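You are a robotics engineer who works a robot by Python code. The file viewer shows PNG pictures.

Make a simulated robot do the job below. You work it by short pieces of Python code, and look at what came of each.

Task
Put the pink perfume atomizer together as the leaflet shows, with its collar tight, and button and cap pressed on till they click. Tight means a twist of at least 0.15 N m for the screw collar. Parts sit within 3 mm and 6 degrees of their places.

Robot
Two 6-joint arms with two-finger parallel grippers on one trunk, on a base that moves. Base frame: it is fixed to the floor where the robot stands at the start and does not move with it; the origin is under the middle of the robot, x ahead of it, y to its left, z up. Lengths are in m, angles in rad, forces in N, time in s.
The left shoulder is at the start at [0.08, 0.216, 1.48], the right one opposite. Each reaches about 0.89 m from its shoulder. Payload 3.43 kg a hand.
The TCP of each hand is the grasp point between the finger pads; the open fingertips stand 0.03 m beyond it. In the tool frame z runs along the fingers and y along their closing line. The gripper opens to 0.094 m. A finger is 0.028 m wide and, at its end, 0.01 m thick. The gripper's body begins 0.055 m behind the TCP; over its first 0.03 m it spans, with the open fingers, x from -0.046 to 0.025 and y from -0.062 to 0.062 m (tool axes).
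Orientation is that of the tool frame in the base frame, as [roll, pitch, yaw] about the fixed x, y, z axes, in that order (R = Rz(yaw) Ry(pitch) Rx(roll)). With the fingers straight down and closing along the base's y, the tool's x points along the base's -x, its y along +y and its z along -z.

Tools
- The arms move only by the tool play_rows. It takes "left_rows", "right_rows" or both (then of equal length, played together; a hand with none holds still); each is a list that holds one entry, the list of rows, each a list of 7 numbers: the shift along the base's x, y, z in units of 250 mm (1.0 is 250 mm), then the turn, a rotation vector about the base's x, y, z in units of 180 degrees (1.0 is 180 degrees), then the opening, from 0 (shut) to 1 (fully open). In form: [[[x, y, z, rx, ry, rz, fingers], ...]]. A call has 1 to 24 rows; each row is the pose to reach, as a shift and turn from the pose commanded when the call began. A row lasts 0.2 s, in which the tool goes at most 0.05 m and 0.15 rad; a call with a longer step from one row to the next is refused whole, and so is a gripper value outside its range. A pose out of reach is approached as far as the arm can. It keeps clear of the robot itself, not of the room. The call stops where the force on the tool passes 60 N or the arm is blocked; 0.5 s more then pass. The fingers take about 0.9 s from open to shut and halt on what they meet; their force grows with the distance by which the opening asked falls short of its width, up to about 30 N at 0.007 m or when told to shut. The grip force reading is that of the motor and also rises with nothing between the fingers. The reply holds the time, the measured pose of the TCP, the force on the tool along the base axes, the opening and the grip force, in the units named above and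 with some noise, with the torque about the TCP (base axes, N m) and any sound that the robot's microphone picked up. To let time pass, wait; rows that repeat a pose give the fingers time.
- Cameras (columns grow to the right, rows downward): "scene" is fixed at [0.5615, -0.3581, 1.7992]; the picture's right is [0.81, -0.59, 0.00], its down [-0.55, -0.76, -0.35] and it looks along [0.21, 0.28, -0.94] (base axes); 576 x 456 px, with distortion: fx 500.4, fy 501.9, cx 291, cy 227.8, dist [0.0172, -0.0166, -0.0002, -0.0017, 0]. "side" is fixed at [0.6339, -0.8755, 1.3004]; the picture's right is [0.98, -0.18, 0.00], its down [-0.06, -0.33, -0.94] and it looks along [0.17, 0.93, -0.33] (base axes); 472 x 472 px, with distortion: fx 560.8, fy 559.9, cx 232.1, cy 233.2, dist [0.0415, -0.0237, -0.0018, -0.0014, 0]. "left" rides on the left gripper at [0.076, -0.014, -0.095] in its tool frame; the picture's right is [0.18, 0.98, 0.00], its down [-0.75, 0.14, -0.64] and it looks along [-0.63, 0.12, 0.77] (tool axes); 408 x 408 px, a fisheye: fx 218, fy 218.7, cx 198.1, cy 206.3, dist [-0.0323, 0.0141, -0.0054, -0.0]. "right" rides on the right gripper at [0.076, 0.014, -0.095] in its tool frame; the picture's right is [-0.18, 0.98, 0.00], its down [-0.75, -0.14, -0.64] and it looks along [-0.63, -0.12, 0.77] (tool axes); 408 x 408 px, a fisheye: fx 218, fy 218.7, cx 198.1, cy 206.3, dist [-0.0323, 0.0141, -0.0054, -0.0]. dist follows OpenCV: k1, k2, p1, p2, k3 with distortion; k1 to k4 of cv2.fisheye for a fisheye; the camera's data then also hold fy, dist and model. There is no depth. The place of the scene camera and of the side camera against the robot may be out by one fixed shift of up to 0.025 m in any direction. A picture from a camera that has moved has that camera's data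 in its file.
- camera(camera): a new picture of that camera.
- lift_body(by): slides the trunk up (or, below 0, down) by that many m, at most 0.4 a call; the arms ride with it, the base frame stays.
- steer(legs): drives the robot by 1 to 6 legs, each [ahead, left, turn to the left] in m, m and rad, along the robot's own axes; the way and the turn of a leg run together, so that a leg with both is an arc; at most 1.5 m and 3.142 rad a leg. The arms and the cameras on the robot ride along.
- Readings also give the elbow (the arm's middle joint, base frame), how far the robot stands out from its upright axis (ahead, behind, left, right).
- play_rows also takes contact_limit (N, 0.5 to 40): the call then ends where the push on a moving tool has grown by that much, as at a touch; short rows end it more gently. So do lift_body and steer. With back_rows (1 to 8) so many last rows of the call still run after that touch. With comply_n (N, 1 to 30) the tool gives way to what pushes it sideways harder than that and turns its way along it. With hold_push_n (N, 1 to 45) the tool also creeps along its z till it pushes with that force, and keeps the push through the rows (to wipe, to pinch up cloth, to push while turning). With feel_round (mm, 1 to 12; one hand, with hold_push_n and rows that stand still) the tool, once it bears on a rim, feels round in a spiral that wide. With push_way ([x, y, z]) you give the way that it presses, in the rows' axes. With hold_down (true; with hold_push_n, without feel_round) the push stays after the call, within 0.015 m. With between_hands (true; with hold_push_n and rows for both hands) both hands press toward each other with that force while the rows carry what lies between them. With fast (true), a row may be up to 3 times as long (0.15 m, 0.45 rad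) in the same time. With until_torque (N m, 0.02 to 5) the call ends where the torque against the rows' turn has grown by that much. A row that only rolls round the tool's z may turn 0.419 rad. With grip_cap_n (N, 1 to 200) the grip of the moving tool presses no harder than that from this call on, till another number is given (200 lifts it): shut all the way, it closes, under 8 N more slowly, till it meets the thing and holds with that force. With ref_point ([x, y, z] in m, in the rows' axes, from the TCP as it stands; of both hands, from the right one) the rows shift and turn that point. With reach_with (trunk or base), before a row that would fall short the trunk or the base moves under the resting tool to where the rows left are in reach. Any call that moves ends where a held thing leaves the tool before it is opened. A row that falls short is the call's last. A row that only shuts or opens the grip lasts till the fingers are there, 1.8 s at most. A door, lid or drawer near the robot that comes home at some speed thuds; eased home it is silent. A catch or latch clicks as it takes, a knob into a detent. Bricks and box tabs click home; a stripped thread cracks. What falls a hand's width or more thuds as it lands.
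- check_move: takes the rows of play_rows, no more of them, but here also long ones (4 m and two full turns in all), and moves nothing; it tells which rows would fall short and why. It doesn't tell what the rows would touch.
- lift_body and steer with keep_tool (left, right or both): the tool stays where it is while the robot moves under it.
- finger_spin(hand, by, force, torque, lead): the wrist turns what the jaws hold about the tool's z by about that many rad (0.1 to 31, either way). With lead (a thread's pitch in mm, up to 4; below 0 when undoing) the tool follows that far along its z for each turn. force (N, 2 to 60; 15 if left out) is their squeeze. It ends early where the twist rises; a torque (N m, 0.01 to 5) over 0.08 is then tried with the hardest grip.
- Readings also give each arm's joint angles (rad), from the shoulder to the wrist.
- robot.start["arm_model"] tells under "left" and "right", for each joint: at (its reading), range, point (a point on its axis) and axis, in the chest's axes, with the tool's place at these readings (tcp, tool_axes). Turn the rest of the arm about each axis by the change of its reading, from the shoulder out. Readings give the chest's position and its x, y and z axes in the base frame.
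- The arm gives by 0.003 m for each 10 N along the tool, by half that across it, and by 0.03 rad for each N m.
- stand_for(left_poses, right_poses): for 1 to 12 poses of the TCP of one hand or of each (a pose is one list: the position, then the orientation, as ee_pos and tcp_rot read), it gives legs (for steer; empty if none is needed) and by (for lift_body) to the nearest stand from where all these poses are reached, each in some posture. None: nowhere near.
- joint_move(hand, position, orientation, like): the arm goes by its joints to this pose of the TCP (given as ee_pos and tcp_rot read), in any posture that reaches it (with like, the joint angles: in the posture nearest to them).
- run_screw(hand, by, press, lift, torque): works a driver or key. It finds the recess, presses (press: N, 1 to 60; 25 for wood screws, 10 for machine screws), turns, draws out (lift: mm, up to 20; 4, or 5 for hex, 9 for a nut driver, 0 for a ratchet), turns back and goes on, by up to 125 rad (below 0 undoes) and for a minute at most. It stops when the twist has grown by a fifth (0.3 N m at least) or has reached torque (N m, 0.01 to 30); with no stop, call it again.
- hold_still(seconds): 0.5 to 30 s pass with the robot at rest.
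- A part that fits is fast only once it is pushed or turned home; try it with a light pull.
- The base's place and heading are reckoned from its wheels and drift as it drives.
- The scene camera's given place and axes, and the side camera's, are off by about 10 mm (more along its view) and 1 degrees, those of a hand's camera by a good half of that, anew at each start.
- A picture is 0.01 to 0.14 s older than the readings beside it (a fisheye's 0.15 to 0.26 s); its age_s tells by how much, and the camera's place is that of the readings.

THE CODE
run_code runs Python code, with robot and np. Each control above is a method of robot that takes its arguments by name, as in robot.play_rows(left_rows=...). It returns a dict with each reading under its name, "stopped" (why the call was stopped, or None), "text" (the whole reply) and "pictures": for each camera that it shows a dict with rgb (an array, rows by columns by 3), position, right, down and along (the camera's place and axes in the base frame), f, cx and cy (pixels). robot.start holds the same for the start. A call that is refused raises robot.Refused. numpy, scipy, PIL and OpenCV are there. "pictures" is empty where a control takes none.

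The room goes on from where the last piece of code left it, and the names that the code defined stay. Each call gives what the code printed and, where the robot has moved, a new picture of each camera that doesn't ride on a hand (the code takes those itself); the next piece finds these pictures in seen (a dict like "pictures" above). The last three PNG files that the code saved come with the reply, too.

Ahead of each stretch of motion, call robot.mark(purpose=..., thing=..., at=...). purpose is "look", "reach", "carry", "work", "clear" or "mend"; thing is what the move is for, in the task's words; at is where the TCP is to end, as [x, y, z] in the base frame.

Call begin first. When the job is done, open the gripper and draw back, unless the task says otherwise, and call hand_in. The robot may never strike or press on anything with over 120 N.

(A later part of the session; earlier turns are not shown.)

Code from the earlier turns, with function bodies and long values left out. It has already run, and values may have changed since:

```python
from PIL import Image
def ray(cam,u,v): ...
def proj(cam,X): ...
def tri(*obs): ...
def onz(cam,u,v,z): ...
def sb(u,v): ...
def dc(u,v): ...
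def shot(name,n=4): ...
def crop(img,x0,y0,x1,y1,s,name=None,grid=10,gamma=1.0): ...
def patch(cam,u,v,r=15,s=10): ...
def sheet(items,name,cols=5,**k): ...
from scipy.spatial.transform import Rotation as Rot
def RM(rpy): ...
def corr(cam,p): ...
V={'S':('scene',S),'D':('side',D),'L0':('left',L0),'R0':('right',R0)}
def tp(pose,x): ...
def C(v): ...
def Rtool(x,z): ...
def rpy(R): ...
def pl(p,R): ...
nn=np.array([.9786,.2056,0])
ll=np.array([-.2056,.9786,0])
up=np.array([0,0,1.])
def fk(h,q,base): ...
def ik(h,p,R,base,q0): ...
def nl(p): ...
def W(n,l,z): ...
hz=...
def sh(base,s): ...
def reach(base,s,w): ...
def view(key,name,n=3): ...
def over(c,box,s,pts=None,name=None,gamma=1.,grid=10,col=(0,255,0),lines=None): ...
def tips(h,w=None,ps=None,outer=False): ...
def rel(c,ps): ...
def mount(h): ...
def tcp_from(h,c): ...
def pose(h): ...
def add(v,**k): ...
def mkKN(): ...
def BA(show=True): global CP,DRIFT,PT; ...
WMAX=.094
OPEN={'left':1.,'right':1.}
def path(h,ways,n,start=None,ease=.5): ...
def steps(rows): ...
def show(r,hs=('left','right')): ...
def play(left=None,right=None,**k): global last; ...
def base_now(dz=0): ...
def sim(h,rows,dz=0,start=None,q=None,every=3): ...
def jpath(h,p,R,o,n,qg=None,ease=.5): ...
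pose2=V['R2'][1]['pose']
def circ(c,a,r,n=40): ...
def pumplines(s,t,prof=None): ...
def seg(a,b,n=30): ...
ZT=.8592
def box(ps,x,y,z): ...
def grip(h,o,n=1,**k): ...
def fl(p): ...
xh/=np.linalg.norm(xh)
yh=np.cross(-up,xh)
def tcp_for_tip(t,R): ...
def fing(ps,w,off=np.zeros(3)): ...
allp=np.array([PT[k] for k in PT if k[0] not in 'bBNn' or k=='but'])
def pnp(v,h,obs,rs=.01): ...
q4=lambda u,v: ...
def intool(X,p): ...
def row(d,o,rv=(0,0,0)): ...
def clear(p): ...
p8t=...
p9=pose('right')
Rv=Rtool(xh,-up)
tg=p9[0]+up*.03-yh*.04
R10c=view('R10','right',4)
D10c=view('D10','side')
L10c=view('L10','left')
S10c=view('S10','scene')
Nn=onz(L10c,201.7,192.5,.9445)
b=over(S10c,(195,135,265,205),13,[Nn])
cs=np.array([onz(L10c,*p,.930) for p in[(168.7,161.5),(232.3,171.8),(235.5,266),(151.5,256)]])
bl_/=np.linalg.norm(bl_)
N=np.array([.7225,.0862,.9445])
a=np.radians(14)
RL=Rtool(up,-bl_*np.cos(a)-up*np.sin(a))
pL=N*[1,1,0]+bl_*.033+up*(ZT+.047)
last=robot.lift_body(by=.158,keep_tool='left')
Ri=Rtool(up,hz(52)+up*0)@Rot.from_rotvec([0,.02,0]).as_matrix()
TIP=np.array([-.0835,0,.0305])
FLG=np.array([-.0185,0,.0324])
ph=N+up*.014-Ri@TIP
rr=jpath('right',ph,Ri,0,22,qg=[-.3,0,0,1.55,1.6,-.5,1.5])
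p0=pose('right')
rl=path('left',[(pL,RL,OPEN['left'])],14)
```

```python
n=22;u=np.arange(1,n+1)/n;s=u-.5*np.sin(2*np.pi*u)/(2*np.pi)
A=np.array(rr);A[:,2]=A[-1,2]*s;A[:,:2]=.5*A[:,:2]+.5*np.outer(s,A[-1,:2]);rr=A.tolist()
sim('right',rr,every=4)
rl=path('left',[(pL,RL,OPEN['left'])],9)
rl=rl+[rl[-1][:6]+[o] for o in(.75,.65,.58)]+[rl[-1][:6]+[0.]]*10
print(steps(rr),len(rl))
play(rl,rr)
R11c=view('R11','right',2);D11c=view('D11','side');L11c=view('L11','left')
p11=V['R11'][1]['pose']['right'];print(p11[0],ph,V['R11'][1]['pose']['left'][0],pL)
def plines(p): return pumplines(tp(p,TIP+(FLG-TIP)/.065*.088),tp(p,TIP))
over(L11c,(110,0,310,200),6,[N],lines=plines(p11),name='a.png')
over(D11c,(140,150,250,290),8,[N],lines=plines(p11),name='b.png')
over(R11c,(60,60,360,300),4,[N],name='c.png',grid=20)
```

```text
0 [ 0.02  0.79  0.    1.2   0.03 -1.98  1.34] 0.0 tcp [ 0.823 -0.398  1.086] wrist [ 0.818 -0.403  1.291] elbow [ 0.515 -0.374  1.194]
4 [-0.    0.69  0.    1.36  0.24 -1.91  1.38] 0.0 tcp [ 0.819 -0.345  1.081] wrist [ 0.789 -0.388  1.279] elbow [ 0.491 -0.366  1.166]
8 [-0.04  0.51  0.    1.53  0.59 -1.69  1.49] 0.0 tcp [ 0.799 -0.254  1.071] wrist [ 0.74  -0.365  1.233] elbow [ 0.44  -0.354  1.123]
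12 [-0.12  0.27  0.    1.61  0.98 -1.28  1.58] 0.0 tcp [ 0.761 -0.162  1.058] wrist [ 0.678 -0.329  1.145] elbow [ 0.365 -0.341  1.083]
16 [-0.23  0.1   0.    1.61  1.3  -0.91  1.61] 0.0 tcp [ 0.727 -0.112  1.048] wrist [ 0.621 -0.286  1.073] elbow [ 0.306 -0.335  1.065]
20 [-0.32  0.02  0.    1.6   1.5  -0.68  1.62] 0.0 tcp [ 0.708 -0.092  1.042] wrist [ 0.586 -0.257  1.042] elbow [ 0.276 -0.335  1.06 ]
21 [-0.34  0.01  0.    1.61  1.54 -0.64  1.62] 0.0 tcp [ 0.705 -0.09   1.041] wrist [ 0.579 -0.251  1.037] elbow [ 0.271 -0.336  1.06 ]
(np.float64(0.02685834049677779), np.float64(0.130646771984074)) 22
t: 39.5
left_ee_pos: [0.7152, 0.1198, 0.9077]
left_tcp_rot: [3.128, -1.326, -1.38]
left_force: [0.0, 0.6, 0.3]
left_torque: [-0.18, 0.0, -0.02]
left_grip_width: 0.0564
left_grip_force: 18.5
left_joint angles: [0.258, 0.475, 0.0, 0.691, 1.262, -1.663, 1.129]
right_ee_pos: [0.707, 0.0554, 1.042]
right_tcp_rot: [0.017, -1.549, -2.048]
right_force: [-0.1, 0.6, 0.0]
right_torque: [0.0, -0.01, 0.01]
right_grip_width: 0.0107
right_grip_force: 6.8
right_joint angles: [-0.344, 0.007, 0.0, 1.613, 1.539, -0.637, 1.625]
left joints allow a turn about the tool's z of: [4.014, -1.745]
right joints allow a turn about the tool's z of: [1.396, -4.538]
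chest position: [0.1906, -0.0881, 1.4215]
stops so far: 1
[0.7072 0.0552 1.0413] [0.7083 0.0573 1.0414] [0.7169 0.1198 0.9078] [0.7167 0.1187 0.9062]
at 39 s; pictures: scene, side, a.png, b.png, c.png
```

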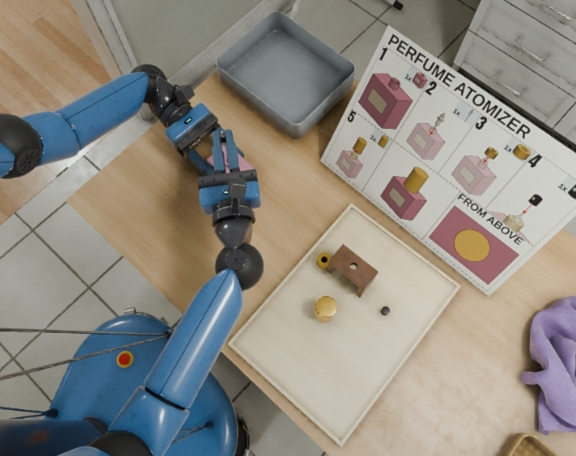

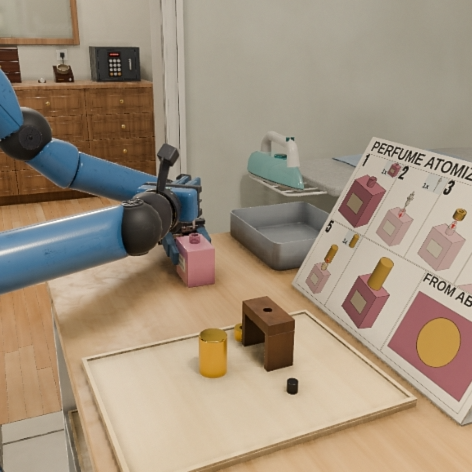

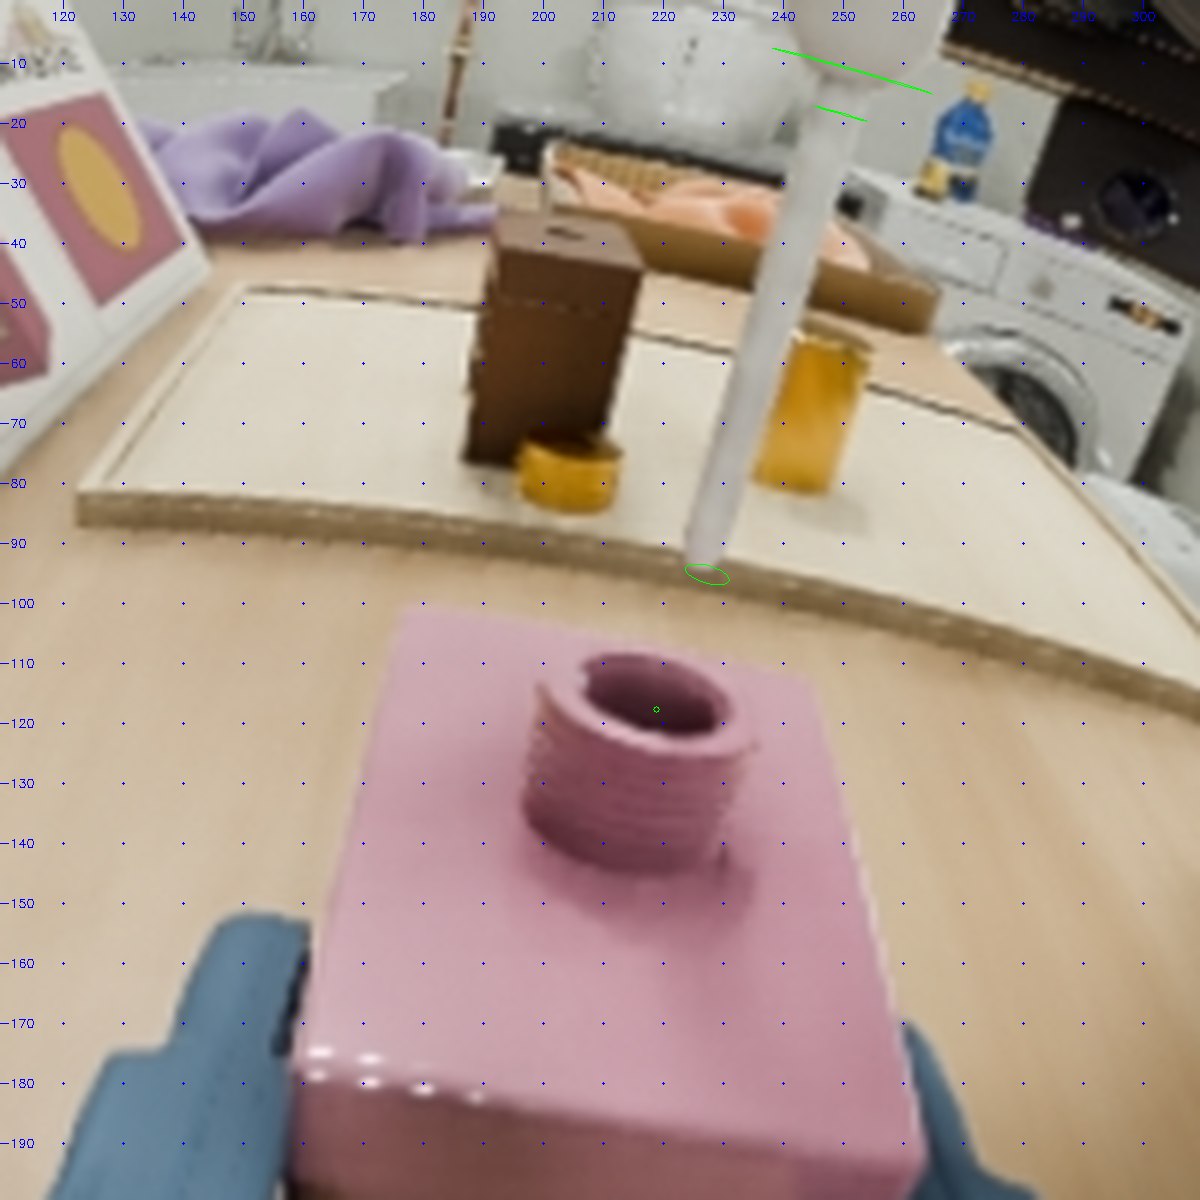

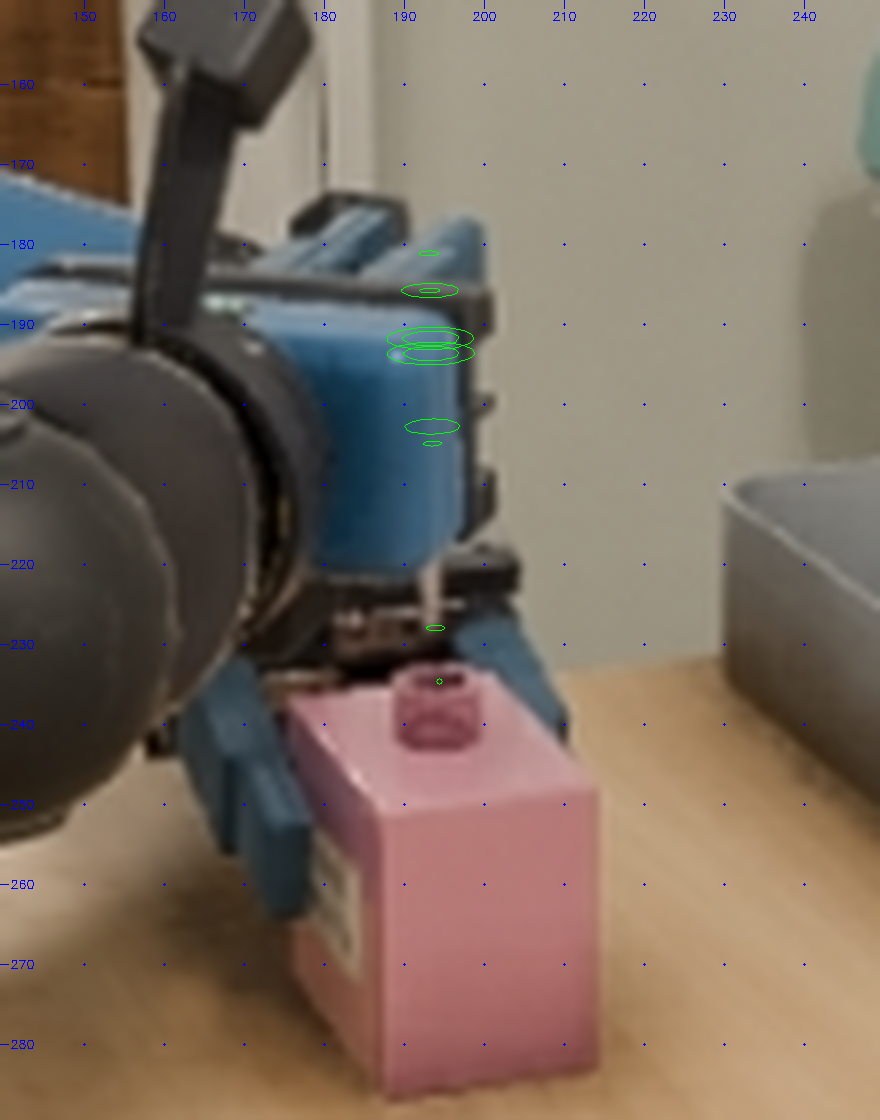

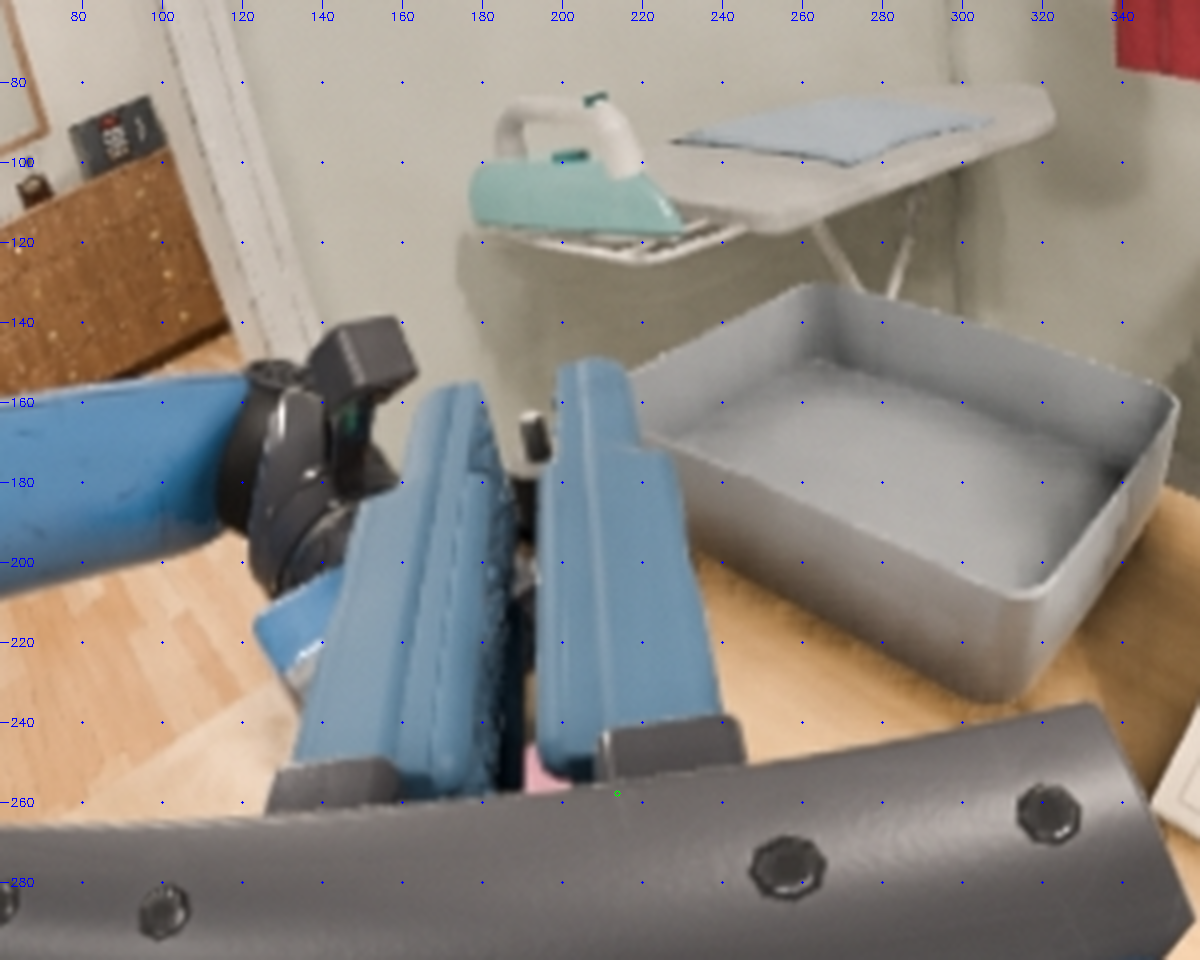

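```python
pl11=V['L11'][1]['pose']['left']
Rb=np.stack([np.cross(bl_,up),bl_,up],1)
bb=box((N*[1,1,0],Rb),(-.0257,.0257),(-.04,.04),(ZT,.930))
over(L11c,(80,80,330,290),6,np.vstack([N,tips('left')]),lines=bb,name='a.png',gamma=.7)
S11c=view('S11','scene')
over(S11c,(160,95,270,205),9,np.vstack([N,tips('left')]),lines=bb,name='b.png',gamma=.7)
over(D11c,(155,210,225,295),13,np.vstack([N,tips('left')]),name='c.png',gamma=.7)
```

```text
at 39 s; pictures: a.png, b.png, c.png
```

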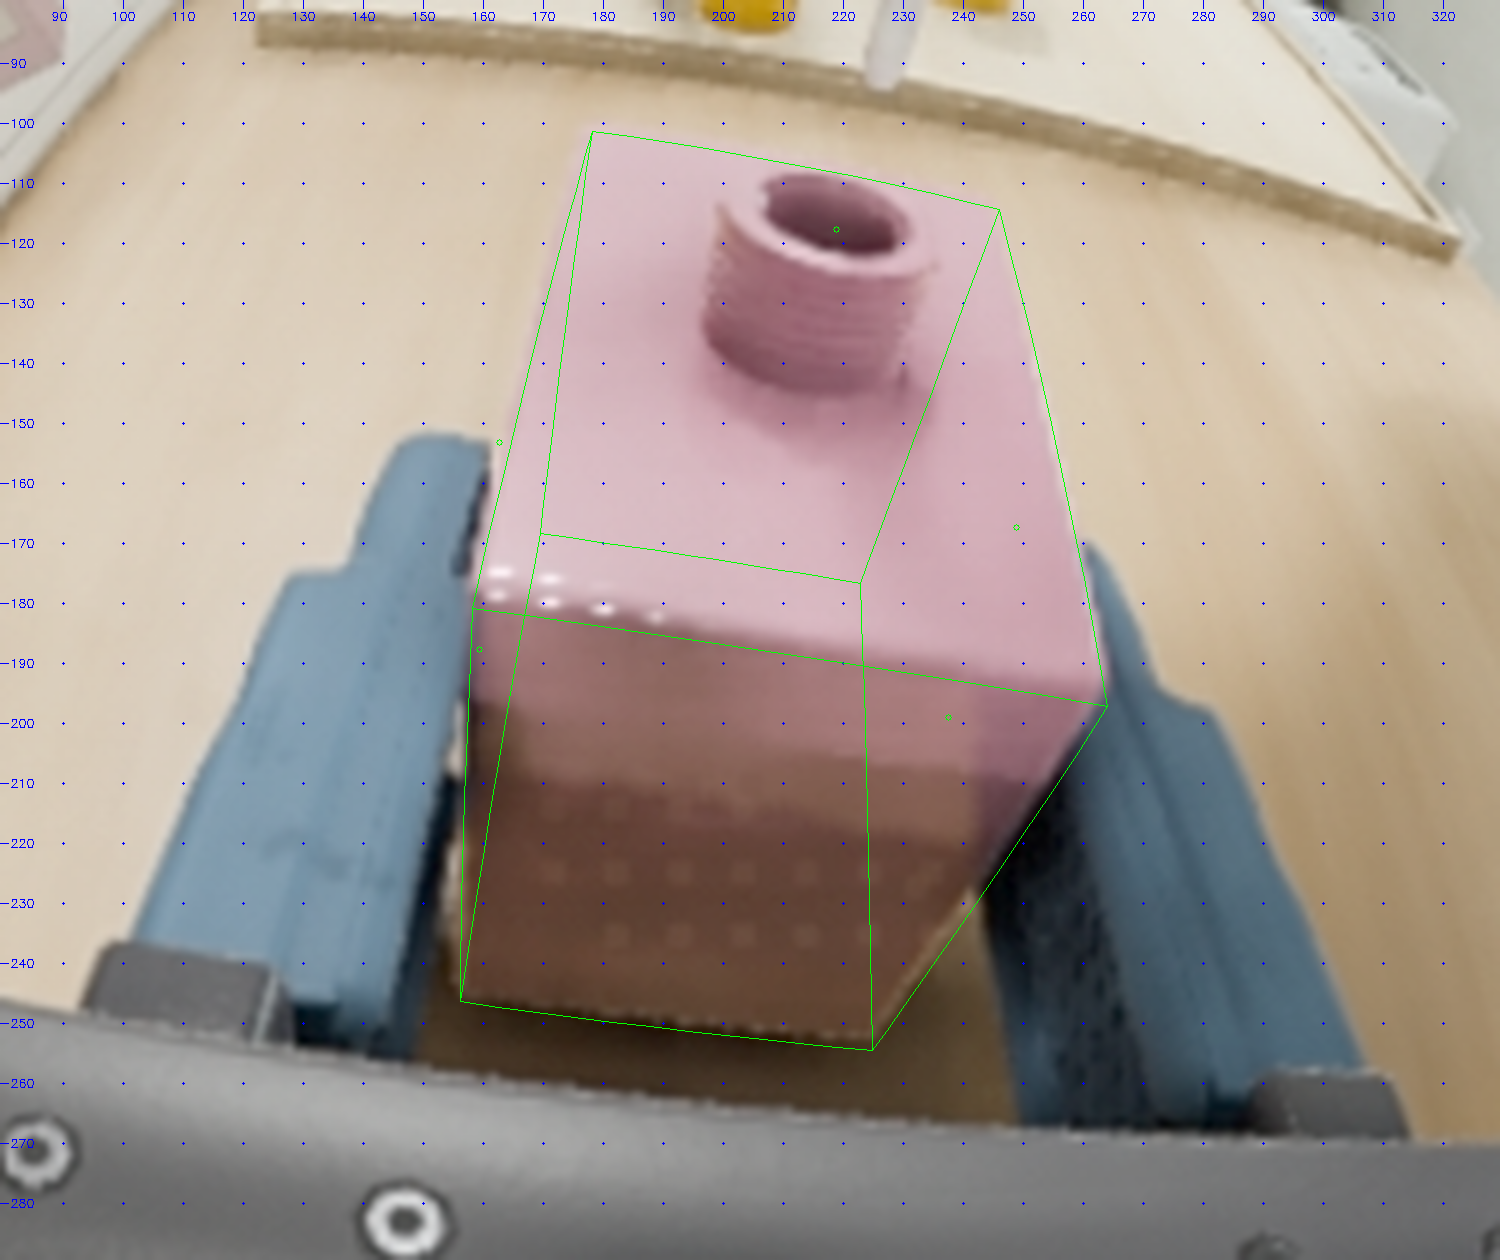

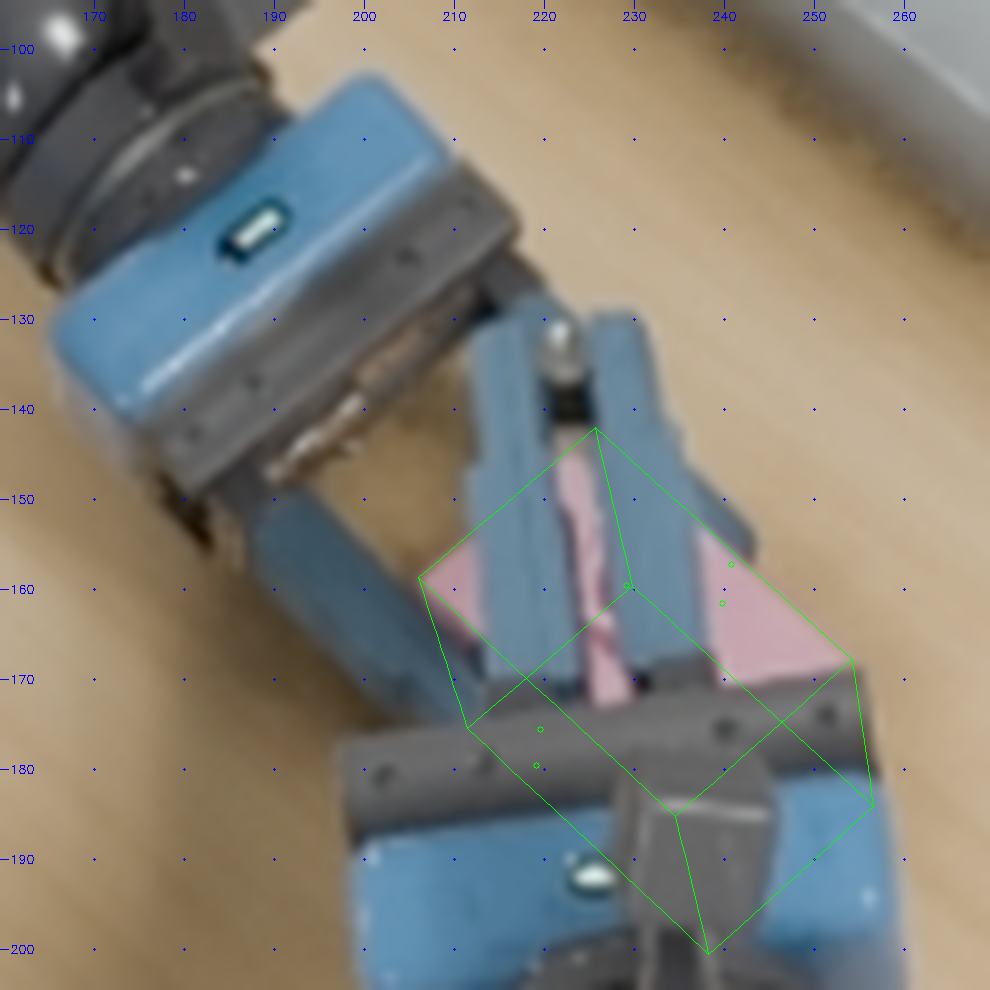

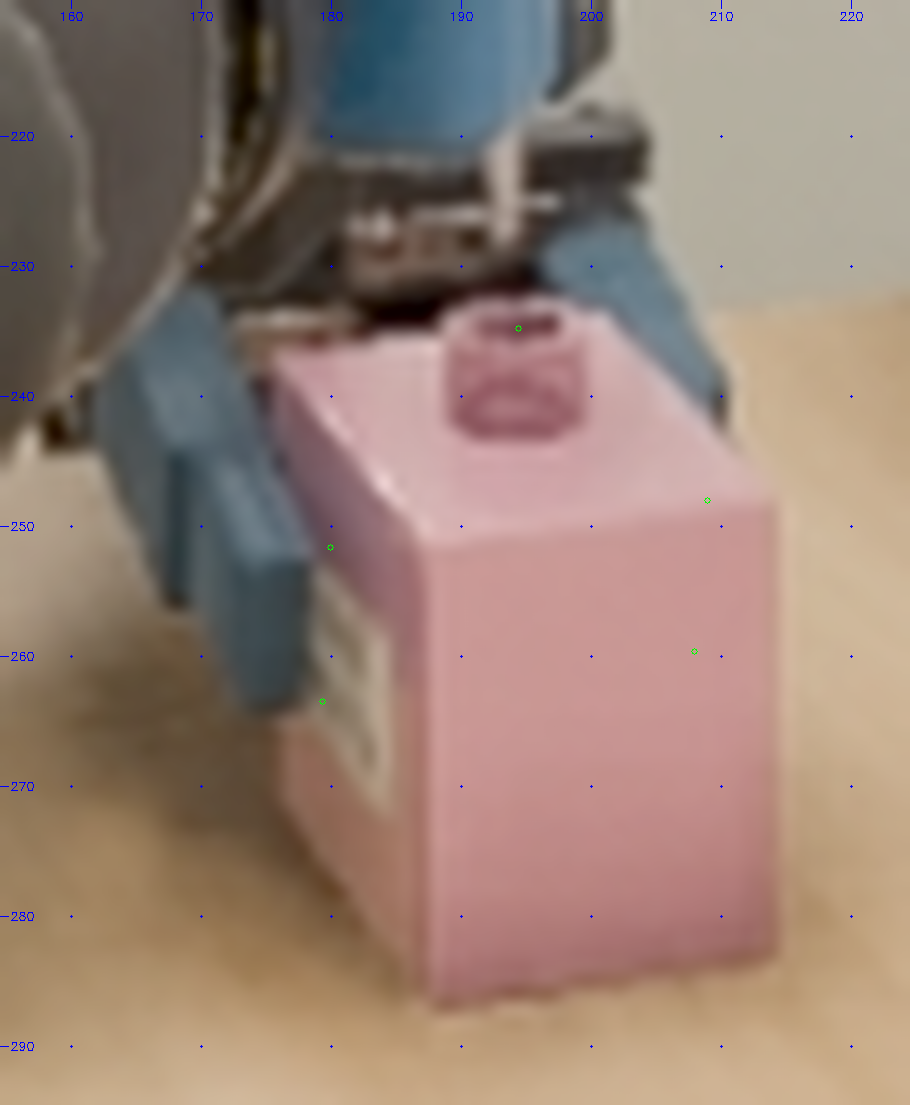

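```python
STEM=TIP+(FLG-TIP)/.065*.088
print(proj(S11c,tp(p11,STEM)),proj(S11c,tp(p11,FLG)),tp(p11,TIP)-N,tp(p11,FLG)-N)
d=(N-tp(p11,(FLG+TIP)/2))*[1,1,0]
rr=path('right',[(p11[0]+d-up*.008,None,0),(p11[0]+d-up*.055,None,0)],8,ease=.6)
robot.mark(purpose='carry',thing='pump',at=fl(p11[0]+d-up*.079))
play(right=rr)
D12c=view('D12','side');L12c=view('L12','left');S12c=view('S12','scene');R12c=view('R12','right',2)
p12=V['L12'][1]['pose']['right'];print(tp(p12,TIP)-N,tp(p12,FLG)-N)
a=over(L12c,(180,20,280,150),8,[N],lines=plines(p12)+[circ(N,up,.0067)]);b=over(L12c,(180,20,280,150),8,gamma=.7)
Image.fromarray(np.hstack([a,b])).save('a.png')
over(S12c,(195,125,265,205),12,[N],lines=plines(p12)[:5]+bb,name='b.png')
over(R12c,(120,120,300,270),6,[N],lines=bb+[circ(N,up,.01)],name='c.png',grid=20)
```

```text
[[222.1996 131.203 ]] [[223.9318 138.405 ]] [-0.001  -0.0021  0.014 ] [-0.0008 -0.0016  0.079 ]
t: 41.3
right_ee_pos: [0.7086, 0.06, 0.9868]
right_tcp_rot: [-0.006, -1.549, -2.023]
right_force: [-0.1, -0.3, -0.2]
right_torque: [0.0, -0.03, 0.0]
right_grip_width: 0.0107
right_grip_force: 5.8
right_joint angles: [-0.351, 0.038, 0.0, 1.403, 1.778, -0.648, 1.326]
right joints allow a turn about the tool's z of: [1.571, -4.189]
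chest position: [0.1907, -0.0881, 1.4215]
stops so far: 1
[ 0.0002  0.0011 -0.0391] [0.0004 0.0015 0.0259]
at 41 s; pictures: scene, side, a.png, b.png, c.png
```

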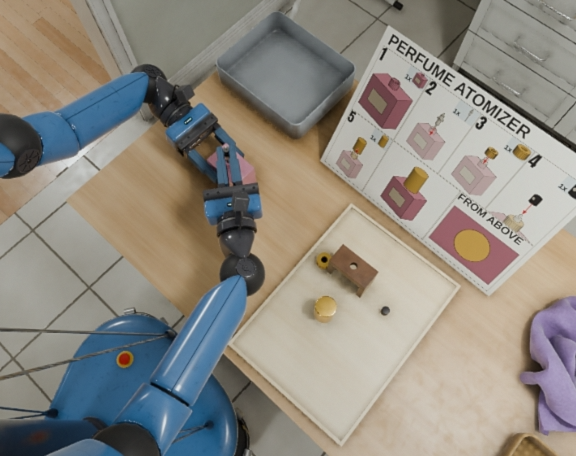

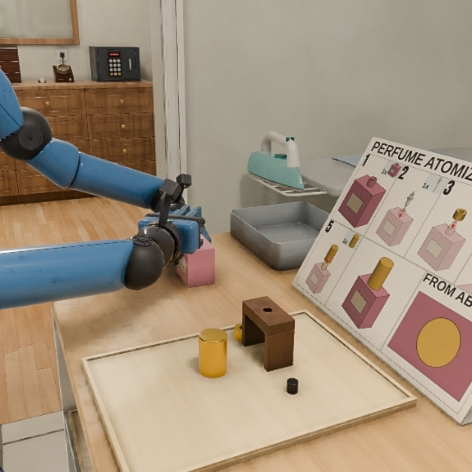

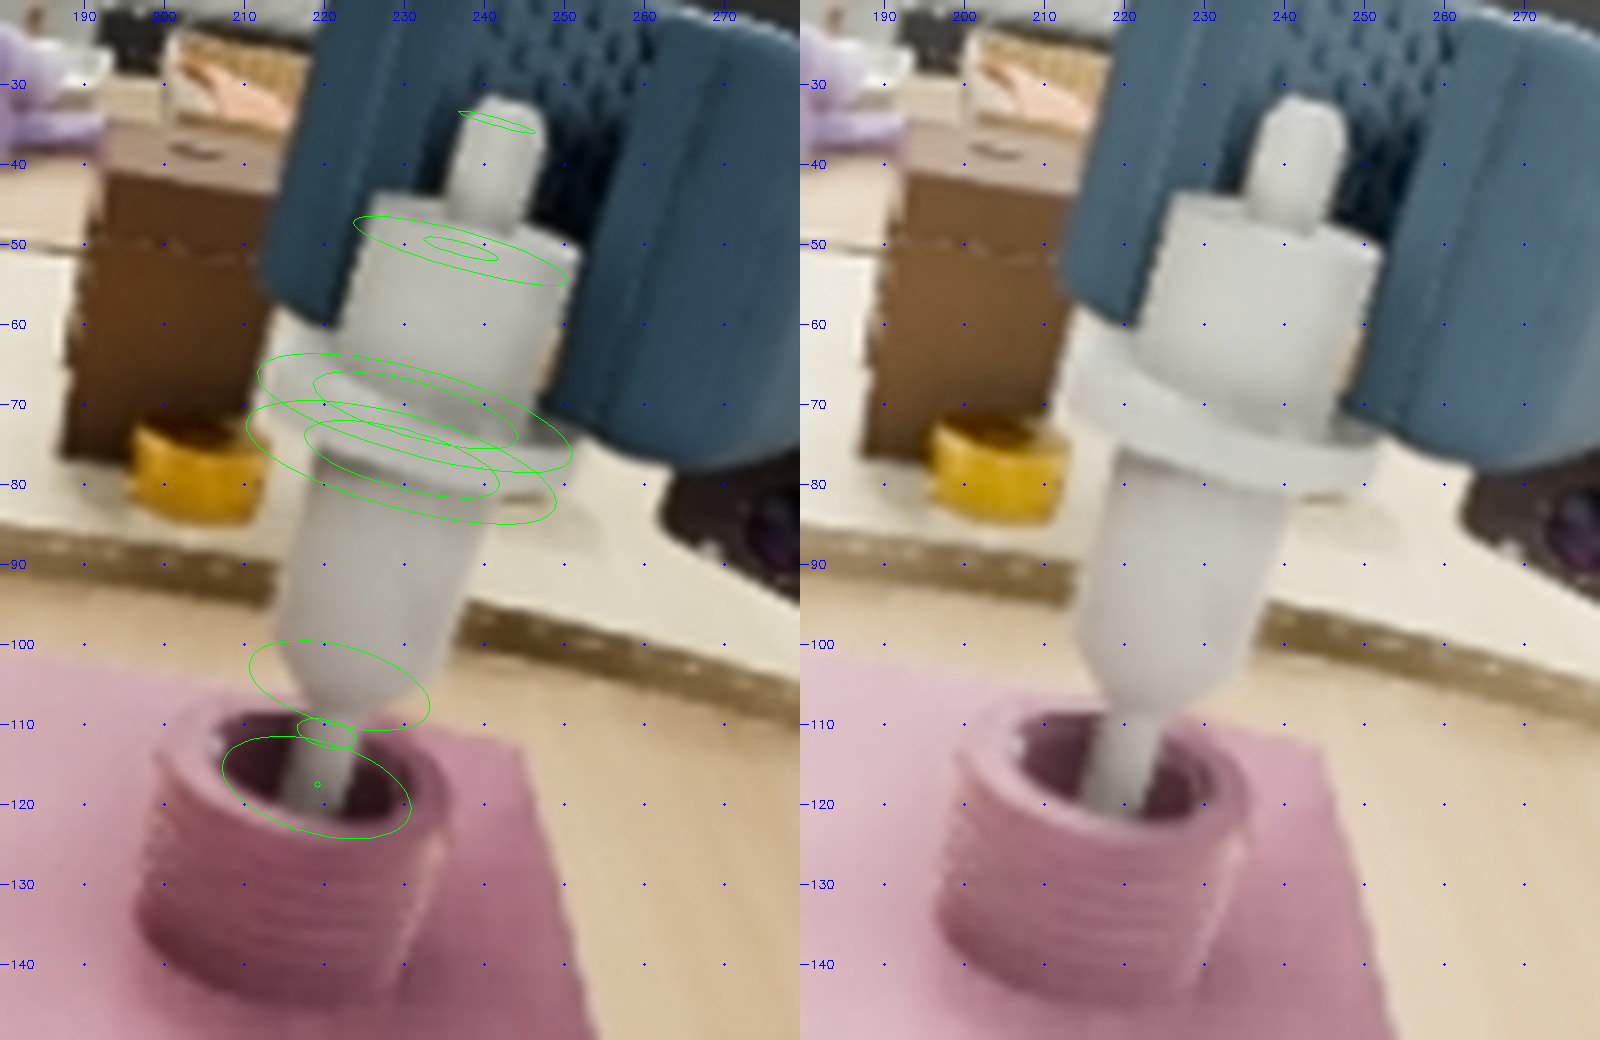

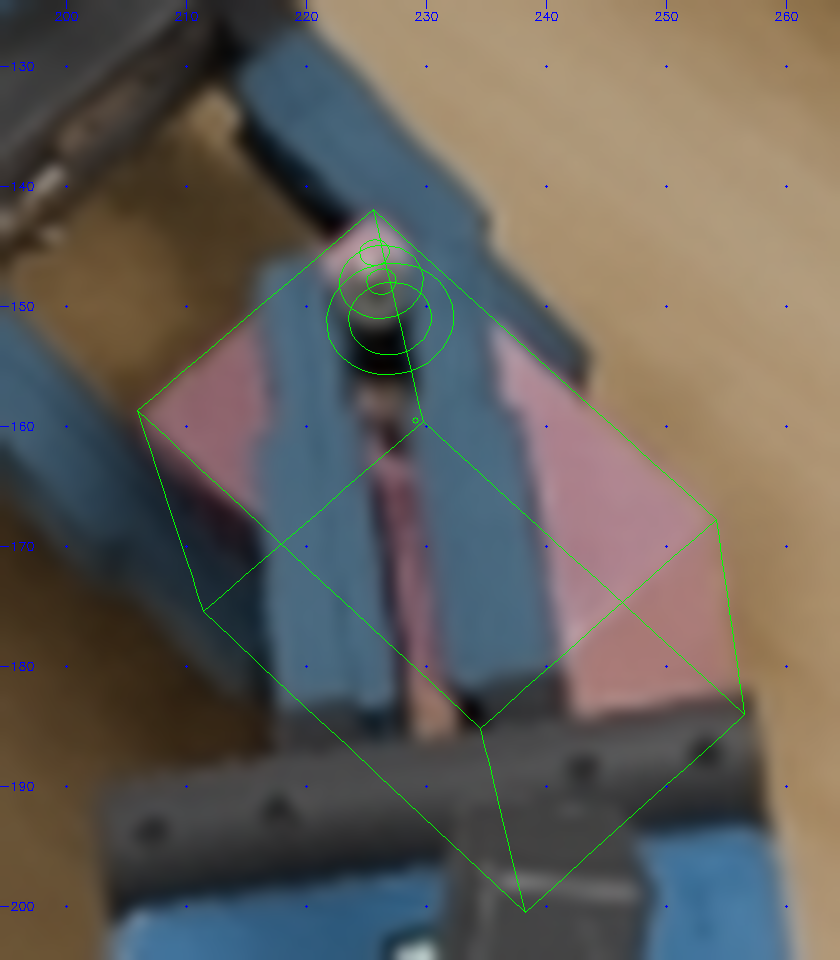

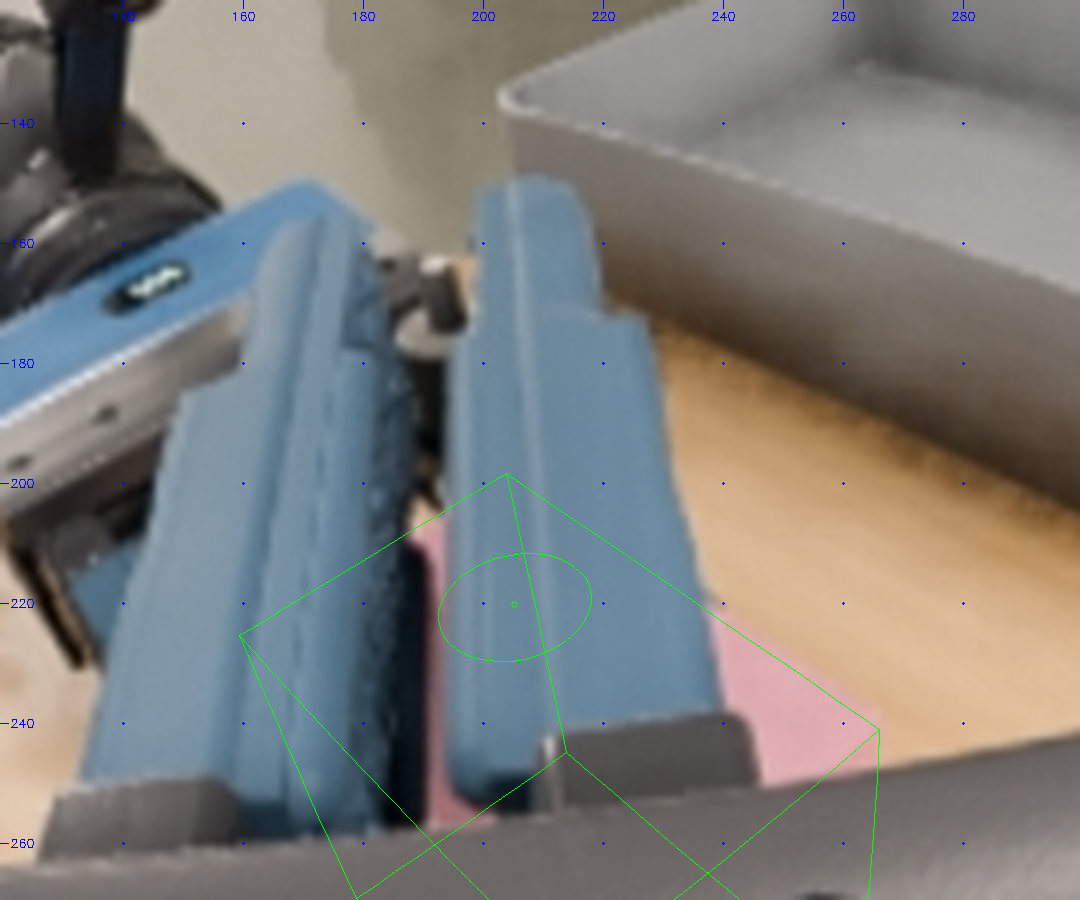

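```python
d=nn*.0006-ll*.0005
rows=[row(d-up*z,0) for z in(.002,.005,.008,.012,.016,.019,.022,.024,.0252,.026)]
play(right=rows,contact_limit=4.5)
L13c=view('L13','left');p13=V['L13'][1]['pose']['right'];print(tp(p13,FLG)-N)
over(L13c,(170,30,290,160),8,gamma=.8,name='a.png')
```

```text
t: 43.5
right_ee_pos: [0.7086, 0.057, 0.963]
right_tcp_rot: [0.011, -1.547, -2.039]
right_force: [-0.6, -1.2, 2.9]
right_torque: [0.09, -0.01, 0.01]
right_grip_width: 0.0106
right_grip_force: 6.1
right_joint angles: [-0.346, 0.061, 0.0, 1.292, 1.89, -0.677, 1.187]
right joints allow a turn about the tool's z of: [1.745, -4.189]
chest position: [0.1905, -0.0882, 1.4215]
stops so far: 1
[0.0003 0.0004 0.0017]
at 44 s; pictures: scene, side, a.png
```

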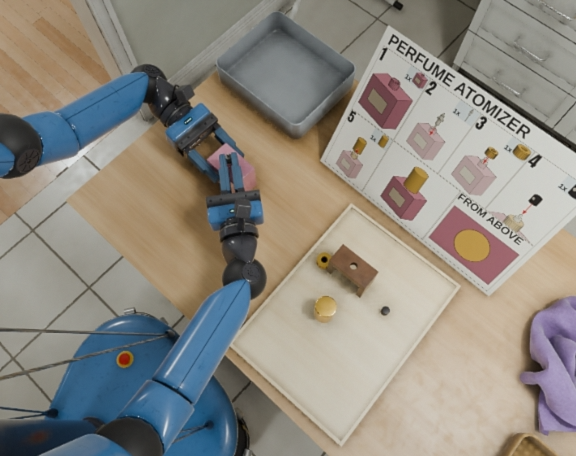

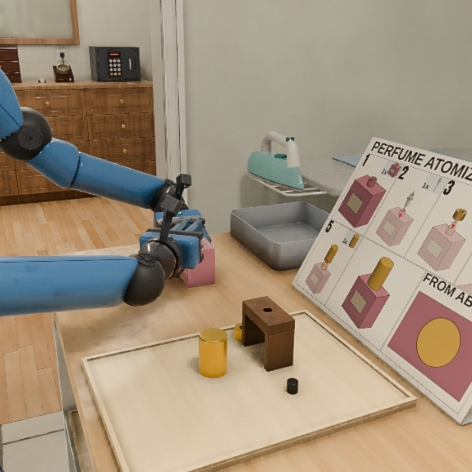

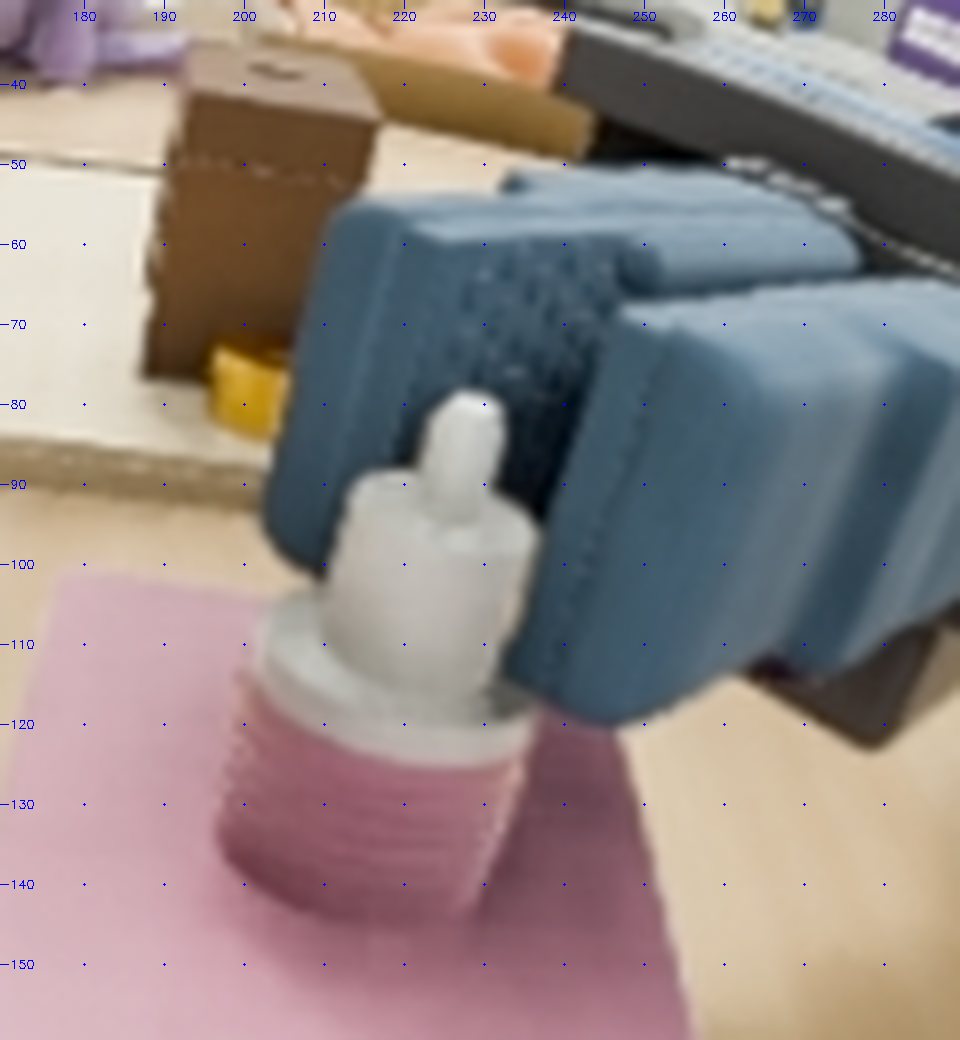

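```python
import itertools
def gpts(w):
    o=[]
    def bx(x,y,z,n=4): o.extend(itertools.product(np.linspace(*x,n),np.linspace(*y,n),np.linspace(*z,n)))
    for s in(1,-1):
        bx((-.014,.014),(s*w/2,s*(w/2+.01)),(.008,.03));bx((-.015,.015),(s*(w/2-.0027),s*(w/2+.016)),(-.055,.008),5)
    bx((-.024,.024),(-.048,.048),(-.055,-.105),6);bx((-.046,-.024),(-.018,.018),(-.06,-.1));bx((-.035,.035),(-.035,.035),(-.105,-.24),5);bx((.06,.108),(-.002,.035),(-.083,-.128))
    return np.array(o)
sx=PT['s_fl']-PT['s_nl']+PT['s_fr']-PT['s_nr'];sx[2]=0;sx/=np.linalg.norm(sx);sy=np.cross(up,sx)
OBS={'stand':(PT['s_hole']*[1,1,0]+up*.903,np.stack([sx,sy,up],1),np.array([.0195,.0398,.035])),
     'cap':(PT['captop']*[1,1,0]+up*.8945,np.eye(3),np.array([.0185,.0185,.0265])),
     'bottle':(N*[1,1,0]+up*.8945,Rb,np.array([.0257,.04,.0355])),
     'pump':(N*[1,1,0]+up*.949,np.eye(3),np.array([.005,.005,.019])),
     'table':(W(.8,-.4,.8),Rb,np.array([.34,.6,.0682]))}
def clr(rows,h='right',start=None):
    p0,R0_=start or pose(h);out={k:[] for k in OBS}
    for w in rows:
        X=p0+np.array(w[:3])*.25+gpts(max(w[6]*WMAX,.012))@(Rot.from_rotvec(np.array(w[3:6])*np.pi).as_matrix()@R0_).T
        for k,(c,R,hs) in OBS.items(): out[k].append(int(1000*np.linalg.norm(np.maximum(np.abs((X-c)@R)-hs,0),axis=1).min()))
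    for k in out: print(k,out[k])
col=PT['collar'].copy()
Rc_=Rtool(sy,-up)
hv=col*[1,1,0]+sy*.010+up*.932
p0=pose('right');o=.046/WMAX
n=20;A=np.array(jpath('right',hv,Rc_,o,n,qg=[-.1,.3,0,1.5,0,-1.8,1.5]))
u=np.arange(1,n+1)/n;s=u-.5*np.sin(2*np.pi*u)/(2*np.pi)
A[:,:3]=np.outer(s,A[-1,:3]);A[:,2]+=.05*np.sin(np.pi*s)/.25;A[:,6]=np.clip(.3+s*.4,0,o)
rr=[row([0,0,0],.28)]+A.tolist();print(steps(rr));clr(rr);sim('right',rr,every=4)
print('left cam top z',[ (lambda o,d:o+d*((l-o@ll)/(d@ll)))(*ray(D11c,185,173.5))[2] for l in(.04,.055)])
o_,d_=ray(C('D2'),338,120);p2=pose2['right'];o_=intool(o_,p2);d_=d_@p2[1];print('right cam low corner',[o_+d_*(x-o_[0])/d_[0] for x in(.085,.095)])
```

```text
q1 [-0.16  0.38  0.    1.43  0.   -1.81  1.62] 2.674864549433583e-13
(np.float64(0.0167886659401582), np.float64(0.14258206427395784))
stand [116, 105, 94, 81, 69, 61, 62, 73, 77, 77, 76, 72, 69, 67, 62, 49, 38, 29, 22, 15, 9]
cap [73, 60, 49, 40, 42, 55, 69, 81, 95, 107, 110, 110, 105, 101, 96, 83, 72, 63, 55, 49, 44]
bottle [18, 21, 24, 27, 29, 31, 34, 39, 50, 66, 81, 93, 104, 113, 124, 136, 149, 147, 138, 130, 125]
pump [6, 8, 8, 12, 19, 29, 41, 56, 71, 86, 100, 113, 127, 142, 157, 163, 153, 145, 140, 137, 135]
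table [47, 50, 55, 59, 65, 72, 81, 91, 96, 95, 91, 86, 79, 72, 65, 57, 51, 46, 41, 37, 33]
0 [-0.34  0.06  0.    1.3   1.89 -0.68  1.19] 0.0 tcp [ 0.705 -0.09   0.964] wrist [ 0.579 -0.251  0.959] elbow [ 0.287 -0.331  1.062]
4 [-0.21  0.08  0.    1.37  1.6  -0.92  1.3 ] 0.0 tcp [ 0.706 -0.117  0.979] wrist [ 0.606 -0.295  0.989] elbow [ 0.298 -0.337  1.064]
8 [-0.07  0.18  0.    1.49  1.2  -1.33  1.41] 0.0 tcp [ 0.709 -0.166  0.997] wrist [ 0.651 -0.351  1.065] elbow [ 0.331 -0.348  1.071]
12 [-0.05  0.29  0.    1.58  0.7  -1.69  1.47] 0.0 tcp [ 0.712 -0.23   0.988] wrist [ 0.685 -0.36   1.144] elbow [ 0.371 -0.351  1.085]
16 [-0.12  0.35  0.    1.53  0.25 -1.8   1.53] 0.0 tcp [ 0.714 -0.279  0.955] wrist [ 0.703 -0.328  1.154] elbow [ 0.389 -0.34   1.093]
20 [-0.16  0.38  0.    1.43  0.   -1.81  1.62] 0.0 tcp [ 0.715 -0.306  0.932] wrist [ 0.715 -0.306  1.137] elbow [ 0.399 -0.332  1.099]
left cam top z [np.float64(1.034787815104821), np.float64(1.0309745370352992)]
right cam low corner [array([ 0.085 ,  0.0054, -0.0966]), array([ 0.095 ,  0.0135, -0.0948])]
at 44 s; pictures: none, as the robot has not moved
```

```python
robot.mark(purpose='clear',thing='pump',at=fl(p0[0]))
play(right=rr[:1])
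robot.mark(purpose='reach',thing='collar',at=fl(col*[1,1,0]+sy*.003+up*.901))
play(right=rr[1:])
R14c=view('R14','right');L14c=view('L14','left');D14c=view('D14','side');p14=V['R14'][1]['pose']['right'];print(p14[0],hv)
over(R14c,(0,0,408,300),4,np.vstack([allp,N,tips('right')]),'a.png',grid=20,lines=bb+[circ(col,up,.014),circ(col-up*.0172,up,.014)])
over(L14c,(150,10,290,160),7,tips('right'),gamma=.8,name='b.png',lines=[circ(col,up,.014),circ(col-up*.0172,up,.014)])
over(R14c,(140,130,260,240),9,tips('right'),'c.png',gamma=.7)
```

```text
t: 44.3
right_ee_pos: [0.7083, 0.0577, 0.9615]
right_tcp_rot: [-0.01, -1.546, -2.016]
right_force: [0.4, 0.7, 0.1]
right_mean force: [-0.36, -0.14, 1.89]
right_torque: [0.01, 0.02, 0.02]
right_grip_width: 0.0263
right_grip_force: 0.1
right_joint angles: [-0.346, 0.063, 0.0, 1.285, 1.899, -0.679, 1.178]
right joints allow a turn about the tool's z of: [1.745, -4.189]
chest position: [0.1908, -0.0881, 1.4215]
stops so far: 1
t: 48.7
right_ee_pos: [0.7623, -0.1519, 0.9301]
right_tcp_rot: [3.14, 0.0, 1.811]
right_force: [-0.1, -0.4, 0.3]
right_torque: [-0.02, -0.01, -0.03]
right_grip_width: 0.0445
right_grip_force: 0.1
right_joint angles: [-0.162, 0.377, 0.0, 1.426, -0.002, -1.801, 1.623]
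right joints allow a turn about the tool's z of: [1.396, -4.538]
chest position: [0.1909, -0.0881, 1.4215]
stops so far: 1
[ 0.7626 -0.1502  0.9311] [ 0.7629 -0.1523  0.932 ]
at 49 s; pictures: scene, side, a.png, b.png, c.png
```

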